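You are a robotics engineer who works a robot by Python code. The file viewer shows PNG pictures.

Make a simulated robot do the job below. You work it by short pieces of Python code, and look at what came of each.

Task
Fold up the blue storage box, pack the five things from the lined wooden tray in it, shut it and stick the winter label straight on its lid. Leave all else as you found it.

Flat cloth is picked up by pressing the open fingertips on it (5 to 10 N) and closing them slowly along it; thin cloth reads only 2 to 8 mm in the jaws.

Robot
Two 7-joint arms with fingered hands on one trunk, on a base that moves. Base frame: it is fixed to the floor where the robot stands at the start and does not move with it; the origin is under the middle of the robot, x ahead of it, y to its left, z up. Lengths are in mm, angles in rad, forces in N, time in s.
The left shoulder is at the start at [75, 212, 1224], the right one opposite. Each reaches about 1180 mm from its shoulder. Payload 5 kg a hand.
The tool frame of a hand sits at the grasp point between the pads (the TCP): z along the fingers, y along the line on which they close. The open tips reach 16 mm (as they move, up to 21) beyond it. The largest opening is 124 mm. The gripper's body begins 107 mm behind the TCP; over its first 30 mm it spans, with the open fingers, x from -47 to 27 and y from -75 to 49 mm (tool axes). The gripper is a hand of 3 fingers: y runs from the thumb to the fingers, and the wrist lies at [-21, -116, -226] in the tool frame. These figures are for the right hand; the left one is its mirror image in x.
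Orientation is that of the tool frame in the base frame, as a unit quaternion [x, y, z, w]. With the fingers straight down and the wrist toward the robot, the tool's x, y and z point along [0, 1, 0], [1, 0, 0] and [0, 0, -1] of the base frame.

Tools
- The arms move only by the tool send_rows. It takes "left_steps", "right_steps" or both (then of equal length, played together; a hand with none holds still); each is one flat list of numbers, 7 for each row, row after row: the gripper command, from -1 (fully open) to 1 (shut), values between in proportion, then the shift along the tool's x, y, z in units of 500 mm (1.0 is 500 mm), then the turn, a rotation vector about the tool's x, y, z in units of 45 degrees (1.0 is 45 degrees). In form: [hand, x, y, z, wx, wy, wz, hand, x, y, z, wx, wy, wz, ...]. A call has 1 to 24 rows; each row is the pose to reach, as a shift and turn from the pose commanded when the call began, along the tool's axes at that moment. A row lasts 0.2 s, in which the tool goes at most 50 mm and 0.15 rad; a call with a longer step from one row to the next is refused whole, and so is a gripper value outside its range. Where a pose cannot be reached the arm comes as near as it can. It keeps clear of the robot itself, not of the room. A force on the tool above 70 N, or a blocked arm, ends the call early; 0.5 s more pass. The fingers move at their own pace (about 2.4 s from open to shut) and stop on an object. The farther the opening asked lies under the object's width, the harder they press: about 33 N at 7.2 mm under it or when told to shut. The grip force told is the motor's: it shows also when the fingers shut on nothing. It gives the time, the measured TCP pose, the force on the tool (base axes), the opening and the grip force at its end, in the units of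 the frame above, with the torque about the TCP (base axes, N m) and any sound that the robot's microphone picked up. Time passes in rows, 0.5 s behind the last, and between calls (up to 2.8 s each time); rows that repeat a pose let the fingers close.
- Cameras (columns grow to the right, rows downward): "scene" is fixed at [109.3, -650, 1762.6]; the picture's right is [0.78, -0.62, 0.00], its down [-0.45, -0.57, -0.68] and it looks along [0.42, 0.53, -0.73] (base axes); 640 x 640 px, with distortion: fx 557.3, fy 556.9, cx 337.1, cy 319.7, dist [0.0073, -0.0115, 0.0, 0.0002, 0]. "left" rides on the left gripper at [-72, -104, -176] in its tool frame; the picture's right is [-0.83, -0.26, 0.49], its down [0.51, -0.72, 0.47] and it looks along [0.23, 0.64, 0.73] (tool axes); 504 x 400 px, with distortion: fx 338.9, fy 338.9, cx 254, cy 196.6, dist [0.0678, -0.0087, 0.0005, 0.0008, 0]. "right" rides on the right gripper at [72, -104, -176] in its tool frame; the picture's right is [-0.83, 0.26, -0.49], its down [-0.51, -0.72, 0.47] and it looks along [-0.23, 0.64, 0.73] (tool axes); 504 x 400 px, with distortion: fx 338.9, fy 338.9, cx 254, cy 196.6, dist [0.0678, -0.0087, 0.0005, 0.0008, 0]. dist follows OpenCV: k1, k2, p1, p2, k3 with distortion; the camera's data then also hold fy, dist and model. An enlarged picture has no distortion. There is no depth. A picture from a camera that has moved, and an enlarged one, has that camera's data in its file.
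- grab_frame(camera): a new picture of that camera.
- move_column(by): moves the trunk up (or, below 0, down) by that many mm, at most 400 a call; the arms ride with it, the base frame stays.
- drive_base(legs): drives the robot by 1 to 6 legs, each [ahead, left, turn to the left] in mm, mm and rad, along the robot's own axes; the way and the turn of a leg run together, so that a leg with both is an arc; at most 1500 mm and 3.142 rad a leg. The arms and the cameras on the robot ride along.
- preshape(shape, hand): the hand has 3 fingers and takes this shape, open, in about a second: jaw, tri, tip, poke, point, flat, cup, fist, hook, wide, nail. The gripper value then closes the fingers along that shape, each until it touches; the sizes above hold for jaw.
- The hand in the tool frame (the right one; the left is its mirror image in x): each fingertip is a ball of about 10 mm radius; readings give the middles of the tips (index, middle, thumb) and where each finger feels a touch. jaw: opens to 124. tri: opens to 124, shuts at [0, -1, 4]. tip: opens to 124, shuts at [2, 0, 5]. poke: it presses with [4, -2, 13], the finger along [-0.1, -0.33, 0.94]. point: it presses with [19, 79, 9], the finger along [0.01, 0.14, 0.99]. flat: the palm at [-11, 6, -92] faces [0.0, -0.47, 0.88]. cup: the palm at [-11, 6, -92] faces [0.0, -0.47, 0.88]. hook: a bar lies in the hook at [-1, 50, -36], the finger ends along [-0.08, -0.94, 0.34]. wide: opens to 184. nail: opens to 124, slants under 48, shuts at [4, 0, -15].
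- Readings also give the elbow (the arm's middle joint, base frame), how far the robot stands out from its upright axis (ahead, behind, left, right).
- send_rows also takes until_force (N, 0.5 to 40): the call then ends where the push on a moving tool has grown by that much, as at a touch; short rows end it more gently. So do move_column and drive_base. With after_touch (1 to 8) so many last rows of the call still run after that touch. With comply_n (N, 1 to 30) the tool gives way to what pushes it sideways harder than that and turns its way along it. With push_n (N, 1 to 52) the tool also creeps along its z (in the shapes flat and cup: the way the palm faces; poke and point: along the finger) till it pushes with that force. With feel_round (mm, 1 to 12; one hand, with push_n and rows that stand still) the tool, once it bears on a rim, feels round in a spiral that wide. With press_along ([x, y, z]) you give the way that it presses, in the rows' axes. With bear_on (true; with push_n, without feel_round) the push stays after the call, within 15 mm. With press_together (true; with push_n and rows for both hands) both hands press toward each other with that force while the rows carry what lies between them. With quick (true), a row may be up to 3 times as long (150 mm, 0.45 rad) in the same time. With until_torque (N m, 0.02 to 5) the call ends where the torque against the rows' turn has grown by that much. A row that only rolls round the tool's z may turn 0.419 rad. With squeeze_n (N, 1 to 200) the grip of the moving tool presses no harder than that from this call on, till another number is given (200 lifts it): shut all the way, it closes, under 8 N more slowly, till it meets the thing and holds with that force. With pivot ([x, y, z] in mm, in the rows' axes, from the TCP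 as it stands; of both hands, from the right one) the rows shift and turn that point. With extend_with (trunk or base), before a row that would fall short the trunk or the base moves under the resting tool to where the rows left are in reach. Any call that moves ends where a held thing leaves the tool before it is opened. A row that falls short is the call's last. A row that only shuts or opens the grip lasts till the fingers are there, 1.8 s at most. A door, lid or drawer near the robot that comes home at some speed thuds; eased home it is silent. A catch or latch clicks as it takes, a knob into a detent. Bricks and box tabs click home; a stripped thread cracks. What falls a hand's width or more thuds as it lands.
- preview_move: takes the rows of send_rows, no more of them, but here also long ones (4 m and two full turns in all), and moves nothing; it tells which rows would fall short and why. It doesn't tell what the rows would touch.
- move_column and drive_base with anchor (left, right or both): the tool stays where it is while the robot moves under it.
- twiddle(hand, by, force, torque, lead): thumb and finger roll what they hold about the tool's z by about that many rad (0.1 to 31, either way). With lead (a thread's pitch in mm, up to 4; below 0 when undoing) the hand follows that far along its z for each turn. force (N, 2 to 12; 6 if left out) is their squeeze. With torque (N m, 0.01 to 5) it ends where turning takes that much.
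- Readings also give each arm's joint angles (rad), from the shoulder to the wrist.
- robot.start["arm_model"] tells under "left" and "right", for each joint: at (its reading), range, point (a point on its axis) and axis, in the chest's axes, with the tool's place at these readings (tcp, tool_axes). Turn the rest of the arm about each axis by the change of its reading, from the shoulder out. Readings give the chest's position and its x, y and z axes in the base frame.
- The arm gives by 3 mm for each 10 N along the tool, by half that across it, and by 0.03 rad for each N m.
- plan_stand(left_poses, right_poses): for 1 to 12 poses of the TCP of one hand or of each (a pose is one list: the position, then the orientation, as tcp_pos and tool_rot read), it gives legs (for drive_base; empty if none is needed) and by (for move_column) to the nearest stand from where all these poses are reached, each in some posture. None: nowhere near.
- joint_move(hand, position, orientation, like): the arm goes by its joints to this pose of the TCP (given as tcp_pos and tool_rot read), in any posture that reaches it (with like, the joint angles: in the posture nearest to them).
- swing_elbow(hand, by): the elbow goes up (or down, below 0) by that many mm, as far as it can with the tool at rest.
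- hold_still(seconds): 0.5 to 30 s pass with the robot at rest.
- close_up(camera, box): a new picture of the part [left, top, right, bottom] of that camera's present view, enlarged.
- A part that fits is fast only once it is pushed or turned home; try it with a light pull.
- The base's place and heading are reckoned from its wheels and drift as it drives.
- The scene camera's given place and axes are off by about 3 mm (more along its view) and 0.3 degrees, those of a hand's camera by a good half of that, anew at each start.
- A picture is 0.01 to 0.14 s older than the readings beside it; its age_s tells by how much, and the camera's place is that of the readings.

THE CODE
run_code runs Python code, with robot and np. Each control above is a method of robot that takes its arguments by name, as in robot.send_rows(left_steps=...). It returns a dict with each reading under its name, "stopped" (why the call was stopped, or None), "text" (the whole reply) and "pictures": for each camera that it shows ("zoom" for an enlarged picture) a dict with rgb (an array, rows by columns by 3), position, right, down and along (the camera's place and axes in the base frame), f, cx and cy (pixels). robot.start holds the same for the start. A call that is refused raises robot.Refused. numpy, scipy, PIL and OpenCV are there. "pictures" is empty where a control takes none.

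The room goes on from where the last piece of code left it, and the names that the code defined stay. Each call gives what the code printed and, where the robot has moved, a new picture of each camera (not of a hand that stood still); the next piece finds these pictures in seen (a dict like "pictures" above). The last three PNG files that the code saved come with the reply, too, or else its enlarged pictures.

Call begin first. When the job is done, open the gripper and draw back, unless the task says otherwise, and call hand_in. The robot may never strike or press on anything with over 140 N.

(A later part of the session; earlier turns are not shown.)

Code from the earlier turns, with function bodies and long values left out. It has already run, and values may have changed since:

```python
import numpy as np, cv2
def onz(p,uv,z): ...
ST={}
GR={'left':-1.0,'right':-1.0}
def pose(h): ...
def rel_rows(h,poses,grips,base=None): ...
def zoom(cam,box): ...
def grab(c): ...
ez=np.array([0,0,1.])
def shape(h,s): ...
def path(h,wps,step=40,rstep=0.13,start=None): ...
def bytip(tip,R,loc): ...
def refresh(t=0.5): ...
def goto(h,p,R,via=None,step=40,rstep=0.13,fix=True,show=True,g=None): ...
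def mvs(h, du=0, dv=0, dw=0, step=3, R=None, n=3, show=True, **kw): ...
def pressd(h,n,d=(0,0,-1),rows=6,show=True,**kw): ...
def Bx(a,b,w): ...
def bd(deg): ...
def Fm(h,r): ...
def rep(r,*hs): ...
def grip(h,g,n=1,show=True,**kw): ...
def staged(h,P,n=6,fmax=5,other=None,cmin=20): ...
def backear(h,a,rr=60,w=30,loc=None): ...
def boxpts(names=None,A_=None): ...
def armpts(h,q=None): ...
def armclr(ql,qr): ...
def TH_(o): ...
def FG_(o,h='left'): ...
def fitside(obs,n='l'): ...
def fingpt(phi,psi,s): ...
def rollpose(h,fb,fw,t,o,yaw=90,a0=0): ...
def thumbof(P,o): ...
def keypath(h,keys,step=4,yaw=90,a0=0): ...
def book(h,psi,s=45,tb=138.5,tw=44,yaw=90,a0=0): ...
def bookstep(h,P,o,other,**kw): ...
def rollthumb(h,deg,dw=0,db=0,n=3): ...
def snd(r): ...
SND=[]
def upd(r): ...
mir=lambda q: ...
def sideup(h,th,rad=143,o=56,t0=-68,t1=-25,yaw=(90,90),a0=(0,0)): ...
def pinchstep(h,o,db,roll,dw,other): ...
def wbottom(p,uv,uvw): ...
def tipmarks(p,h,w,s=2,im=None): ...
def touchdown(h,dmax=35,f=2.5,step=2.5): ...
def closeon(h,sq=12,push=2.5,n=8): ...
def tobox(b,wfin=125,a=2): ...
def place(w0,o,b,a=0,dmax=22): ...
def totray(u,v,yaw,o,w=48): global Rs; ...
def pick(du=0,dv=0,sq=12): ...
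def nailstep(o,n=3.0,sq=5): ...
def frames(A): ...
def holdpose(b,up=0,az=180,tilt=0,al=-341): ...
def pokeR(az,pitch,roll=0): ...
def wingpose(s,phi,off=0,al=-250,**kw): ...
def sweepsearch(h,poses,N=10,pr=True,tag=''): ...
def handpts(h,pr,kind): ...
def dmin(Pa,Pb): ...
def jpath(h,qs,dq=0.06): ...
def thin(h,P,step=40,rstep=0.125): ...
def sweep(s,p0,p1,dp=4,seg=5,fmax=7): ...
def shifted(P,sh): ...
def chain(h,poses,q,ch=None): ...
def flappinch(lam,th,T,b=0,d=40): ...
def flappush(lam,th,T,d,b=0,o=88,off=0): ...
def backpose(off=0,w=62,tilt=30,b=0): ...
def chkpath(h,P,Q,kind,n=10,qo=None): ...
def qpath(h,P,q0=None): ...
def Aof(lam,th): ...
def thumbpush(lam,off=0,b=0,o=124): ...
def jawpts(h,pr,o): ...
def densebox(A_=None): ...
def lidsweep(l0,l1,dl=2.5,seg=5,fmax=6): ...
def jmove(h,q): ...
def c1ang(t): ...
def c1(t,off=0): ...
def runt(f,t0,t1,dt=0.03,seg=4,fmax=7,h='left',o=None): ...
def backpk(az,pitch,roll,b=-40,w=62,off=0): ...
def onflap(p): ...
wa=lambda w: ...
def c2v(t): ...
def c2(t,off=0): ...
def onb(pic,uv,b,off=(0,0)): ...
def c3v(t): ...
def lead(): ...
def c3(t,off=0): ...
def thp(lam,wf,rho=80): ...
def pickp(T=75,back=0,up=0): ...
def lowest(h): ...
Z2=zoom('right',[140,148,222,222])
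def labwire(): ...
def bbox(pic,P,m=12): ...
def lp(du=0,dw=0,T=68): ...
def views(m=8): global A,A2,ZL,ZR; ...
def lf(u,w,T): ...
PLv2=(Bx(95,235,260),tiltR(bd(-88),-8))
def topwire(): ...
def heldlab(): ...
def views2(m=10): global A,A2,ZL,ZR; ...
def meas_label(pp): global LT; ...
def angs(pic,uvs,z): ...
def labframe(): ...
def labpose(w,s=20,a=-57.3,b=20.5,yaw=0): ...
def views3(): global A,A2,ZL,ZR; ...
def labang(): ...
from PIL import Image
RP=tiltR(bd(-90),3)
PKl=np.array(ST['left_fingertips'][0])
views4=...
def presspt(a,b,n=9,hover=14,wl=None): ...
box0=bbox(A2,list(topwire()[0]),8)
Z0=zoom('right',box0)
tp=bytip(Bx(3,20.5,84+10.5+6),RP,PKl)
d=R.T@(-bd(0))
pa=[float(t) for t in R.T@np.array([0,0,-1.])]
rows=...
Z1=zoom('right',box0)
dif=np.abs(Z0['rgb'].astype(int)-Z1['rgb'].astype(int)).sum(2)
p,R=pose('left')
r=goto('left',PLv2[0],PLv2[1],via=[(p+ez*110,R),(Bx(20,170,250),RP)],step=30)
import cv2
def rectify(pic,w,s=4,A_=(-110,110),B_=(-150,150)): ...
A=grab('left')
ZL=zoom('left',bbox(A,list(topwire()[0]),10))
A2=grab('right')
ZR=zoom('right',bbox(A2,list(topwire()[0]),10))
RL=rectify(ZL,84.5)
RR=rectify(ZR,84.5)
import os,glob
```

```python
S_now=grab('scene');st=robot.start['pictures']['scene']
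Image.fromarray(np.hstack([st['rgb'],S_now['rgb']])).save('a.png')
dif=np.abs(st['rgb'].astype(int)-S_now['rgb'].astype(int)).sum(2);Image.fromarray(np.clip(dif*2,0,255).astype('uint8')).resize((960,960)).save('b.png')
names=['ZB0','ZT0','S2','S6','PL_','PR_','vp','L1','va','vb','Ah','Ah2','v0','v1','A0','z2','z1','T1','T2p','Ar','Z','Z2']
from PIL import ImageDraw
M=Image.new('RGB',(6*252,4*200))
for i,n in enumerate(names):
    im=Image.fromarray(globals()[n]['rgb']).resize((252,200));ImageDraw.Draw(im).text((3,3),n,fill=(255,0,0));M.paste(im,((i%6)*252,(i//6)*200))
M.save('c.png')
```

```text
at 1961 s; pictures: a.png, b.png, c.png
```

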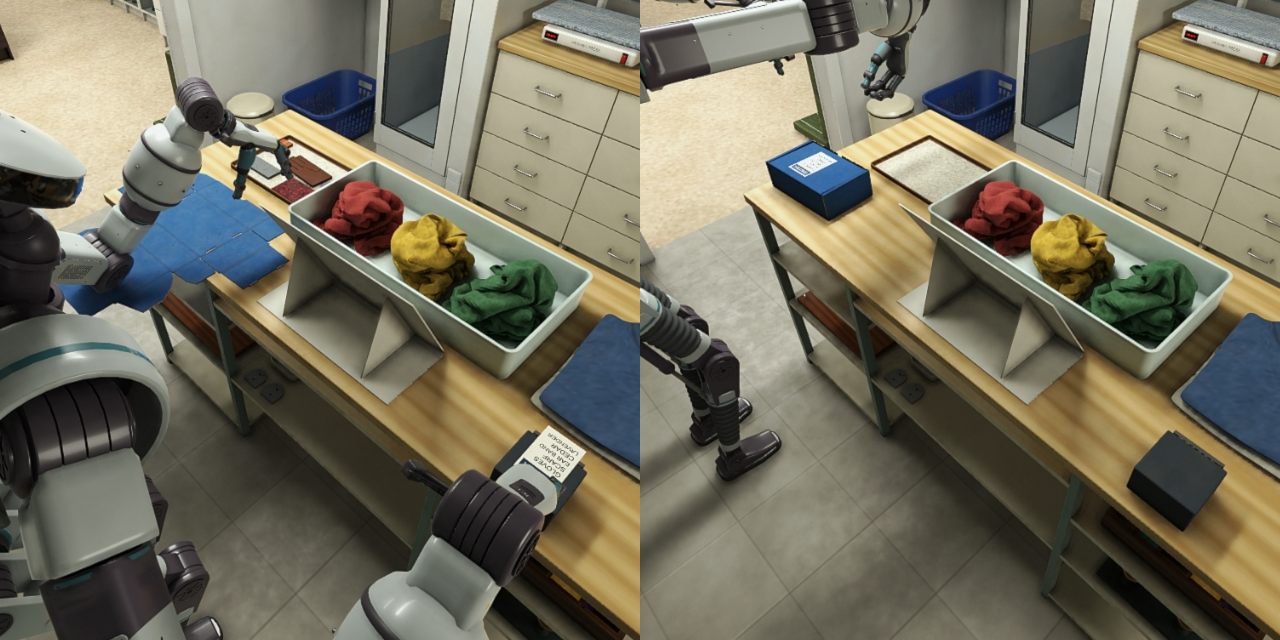

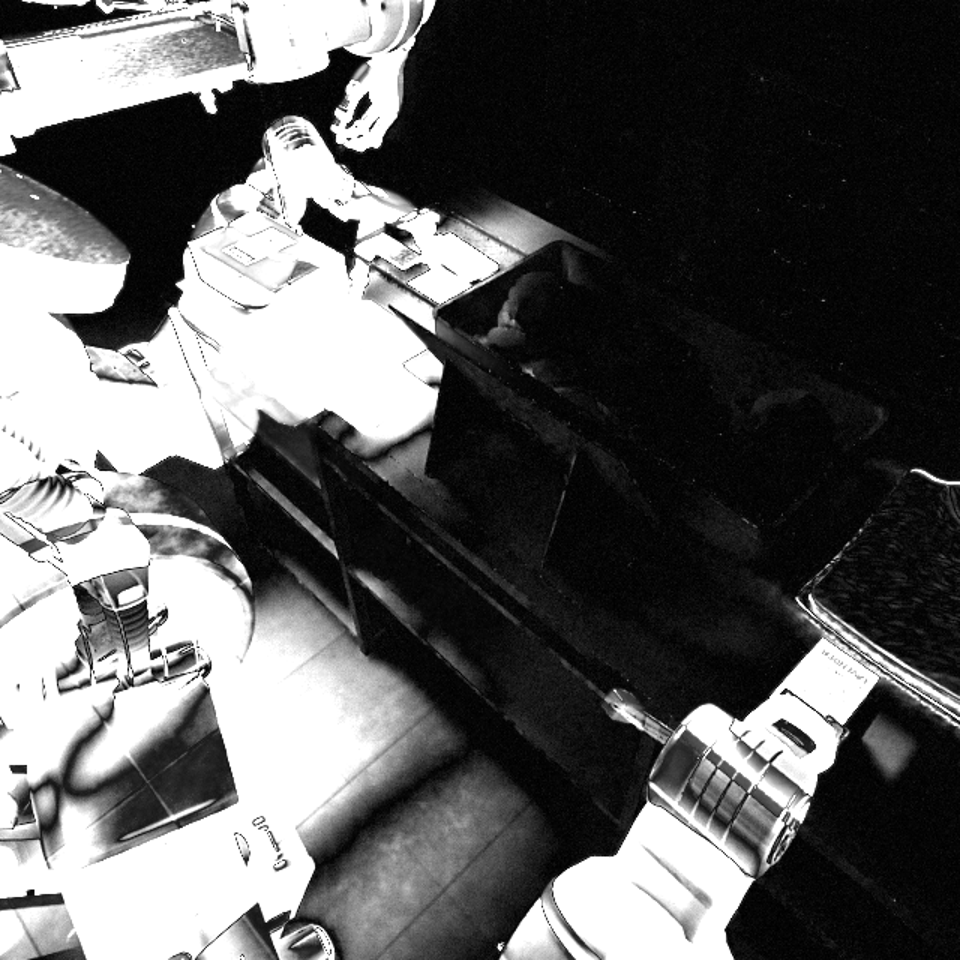

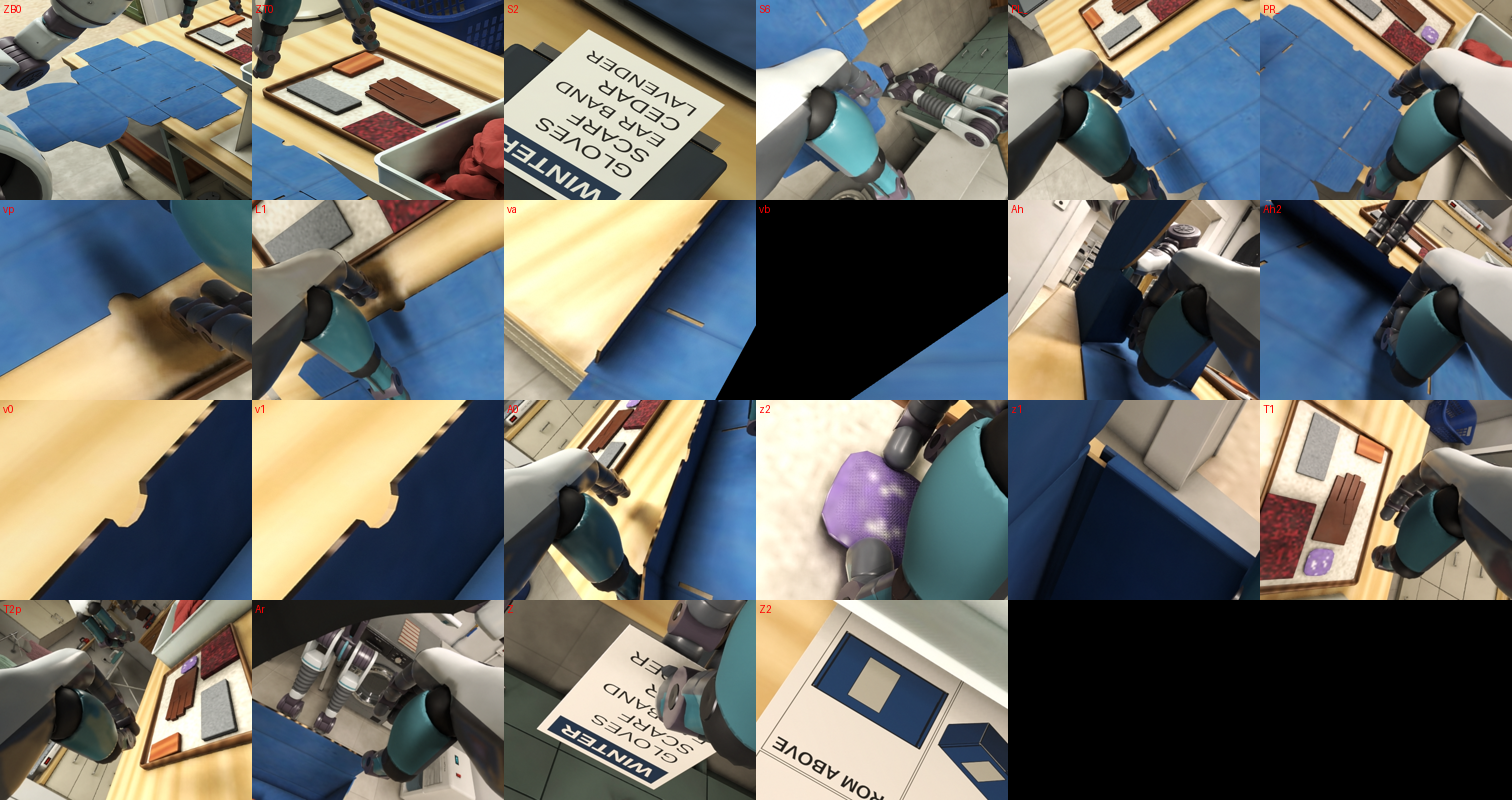

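```python
a0=st['rgb'][300:490,500:640];a1=S_now['rgb'][300:490,500:640]
Image.fromarray(np.hstack([a0,a1])).resize((1400,950),Image.LANCZOS).save('a.png')
g0=cv2.cvtColor(st['rgb'],cv2.COLOR_RGB2GRAY).astype('f4');g1=cv2.cvtColor(S_now['rgb'],cv2.COLOR_RGB2GRAY).astype('f4')
for nm,(u,v) in {'shirt top corner':(610,318),'shirt near corner':(540,396),'under cloth':(533,401),'tray corner':(290,140),'tub corner':(505,370),'card foot':(388,400)}.items():
    t=g0[v-7:v+8,u-7:u+8];s_=g1[v-15:v+16,u-15:u+16];res=cv2.matchTemplate(s_,t,cv2.TM_CCOEFF_NORMED);_,mx,_,loc=cv2.minMaxLoc(res);du,dv=loc[0]-8,loc[1]-8
    print(nm,(du,dv),round(mx,2),np.linalg.norm(onz(S_now,(u+du,v+dv),830)-onz(S_now,(u,v),830)).round(1),'mm')
Image.fromarray(Z2['rgb']).rotate(180).resize((1008,792),Image.LANCZOS).save('b.png')
```

```text
shirt top corner (1, -1) 0.98 4.6 mm
shirt near corner (1, -2) 0.96 5.9 mm
under cloth (1, -1) 0.95 3.5 mm
tray corner (0, 0) 0.68 0.0 mm
tub corner (0, 0) 1.0 0.0 mm
card foot (0, 0) 1.0 0.0 mm
at 1961 s; pictures: a.png, b.png
```

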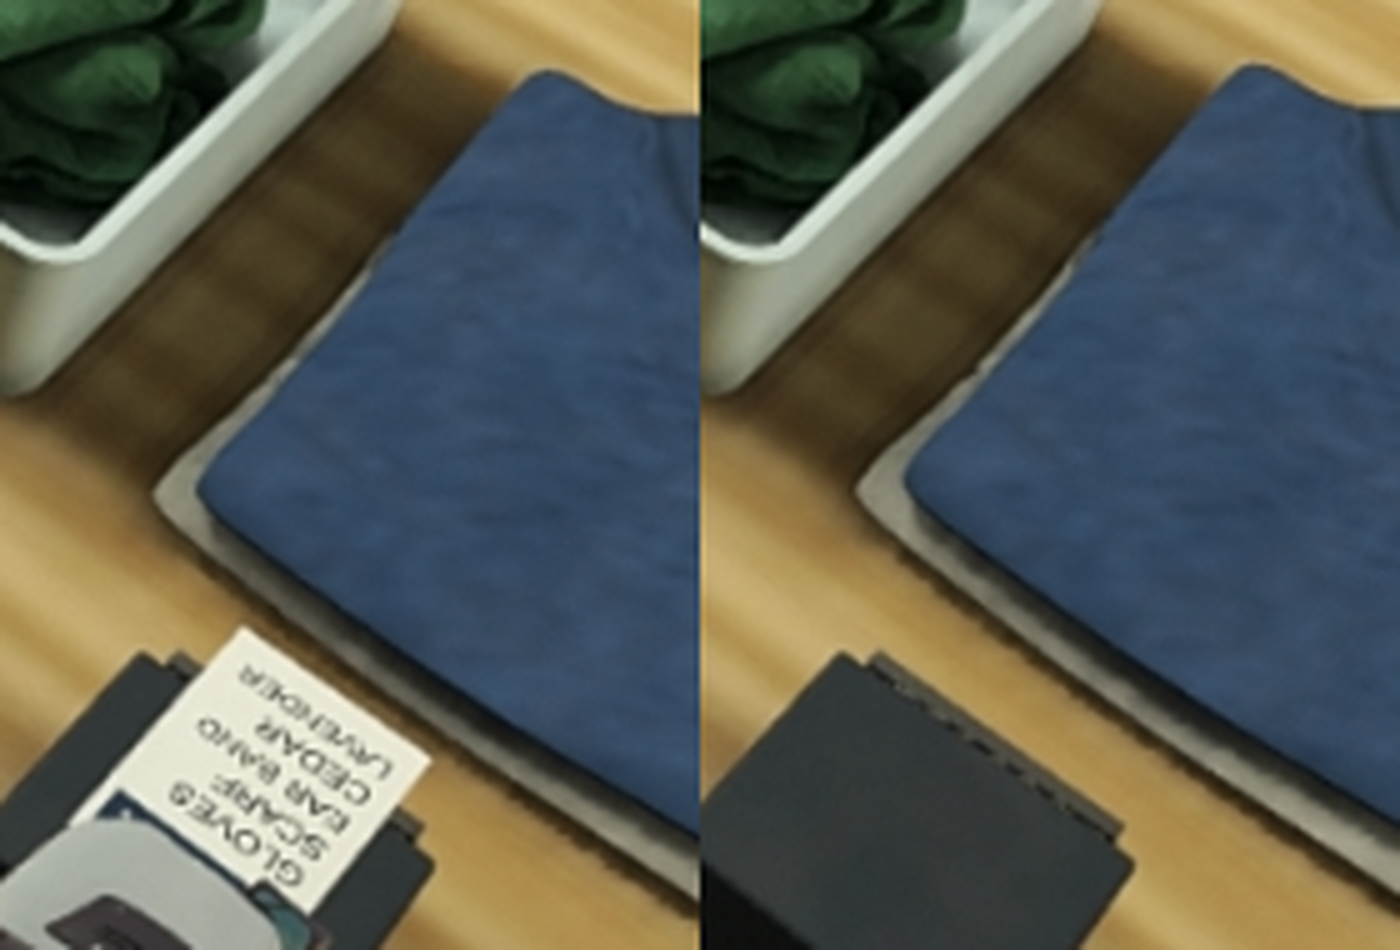

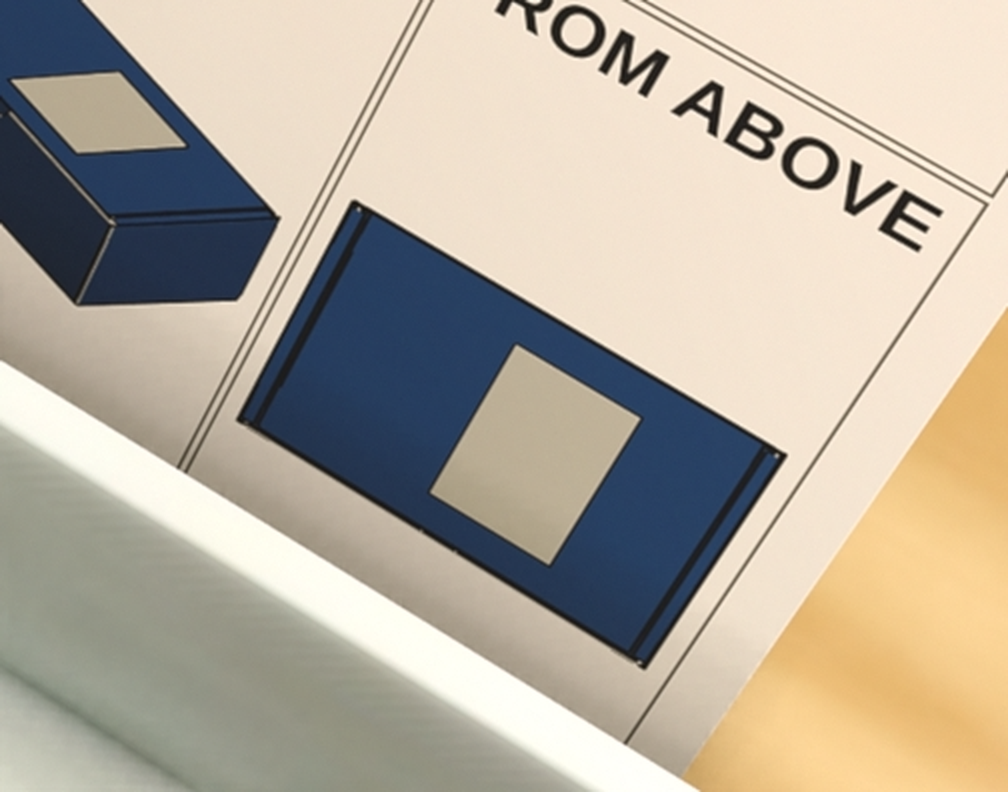

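```python
for h,dv in (('right',ez*90-bd(0)*30),('left',ez*80+bd(90)*30)):
    p,R=pose(h);P=path(h,[(p+dv,R)],step=20)
    t=robot.preview_move(**{h+'_steps':rel_rows(h,P,[GR[h]]*len(P))})['text'];print(t[:60])
    if 'every row is in reach' in t: r=goto(h,p+dv,R,step=20)
shape('left','jaw')
r=grip('right',-1,3,squeeze_n=200)
r=grip('left',-1,2)
r=upd(robot.hold_still(seconds=8))
print(ST['left_grip_width'],ST['right_grip_width'],Fm('left',r),Fm('right',r))
Zs=zoom('scene',[110,120,260,240]);Image.fromarray(Zs['rgb']).save('a.png')
A=grab('left');ZL=zoom('left',bbox(A,list(topwire()[0])+[Bx(83,128,0),Bx(-83,128,0)],10));Image.fromarray(ZL['rgb']).resize((1008,792),Image.LANCZOS).save('b.png')
print(SND[-12:])
```

```text
every row is in reach
right fingertips at the last pose, as 
right tcp [136.  -72.5 365.8] tips [[137.2, -62.8, 351.5], [136.5, -88.3, 351.3], [126.5, -72.8, 376.8]] F [-0.2 -0.2  0. ] w 6.1 clr (323, 'upper')
every row is in reach
left fingertips at the last pose, as n
left tcp [ 97.5 268.2 338.1] tips [[92.9, 266.5, 334.7], [109.9, 281.9, 392.7], [89.5, 279.9, 387.0]] F [-0.3 -0.3 -0.4] w 0.0 clr (782, 'hand')
right tcp [135.8 -72.2 365.6] tips [[161.7, -61.6, 300.5], [161.7, -85.6, 297.7], [104.4, -74.6, 430.4]] F [ 0.1  0.  -0. ] w 123.6 clr (325, 'upper')
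  gf 0.0
left tcp [ 97.4 267.9 338.1] tips [[91.9, 198.0, 344.6], [116.1, 197.1, 342.8], [94.4, 338.8, 326.6]] F [-0.3 -0.2 -0.2] w 116.6 clr (783, 'hand')
  gf 0.0
116.6 123.6 [-0.01  0.01  0.09] [-0.01  0.01 -0.08]
[(923.6, 'heard: click, click'), (926.2, 'heard: click, click')]
at 1978 s; pictures: scene, right, left, a.png, b.png
```

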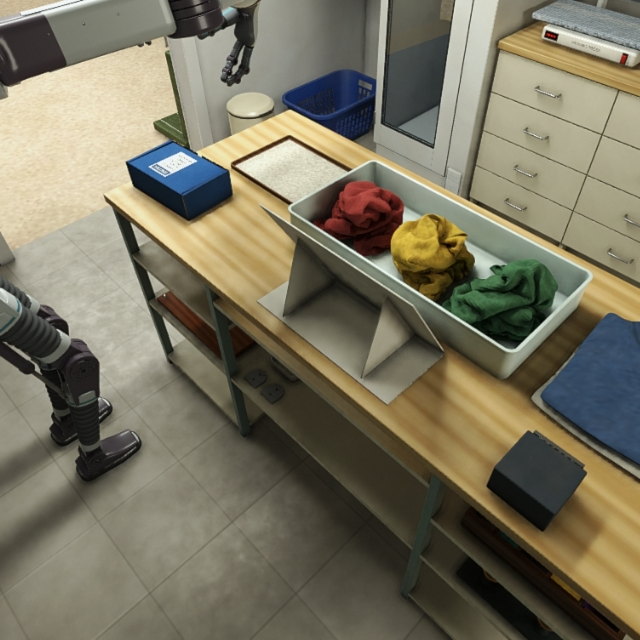

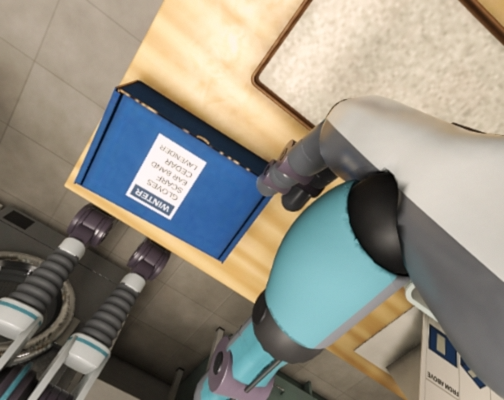

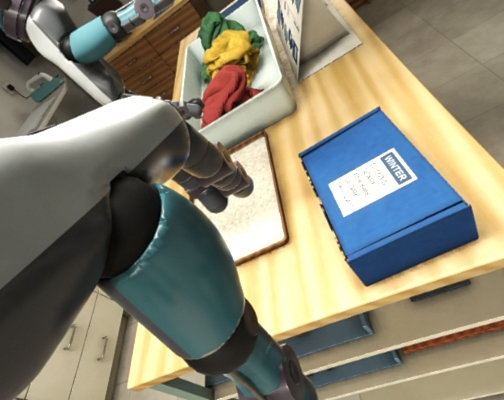

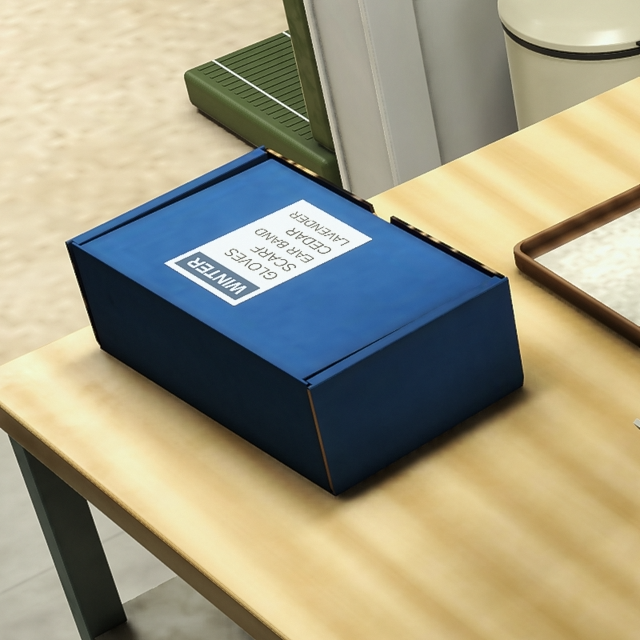

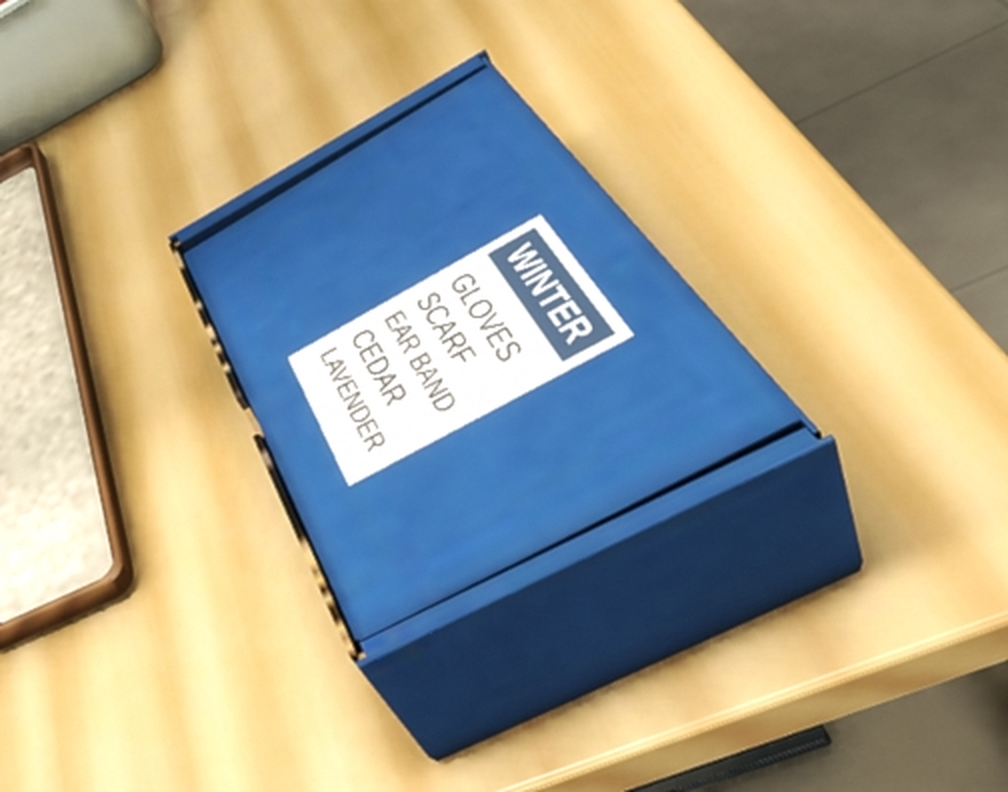

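Request:
hand_in()

```text
Handed in.
```

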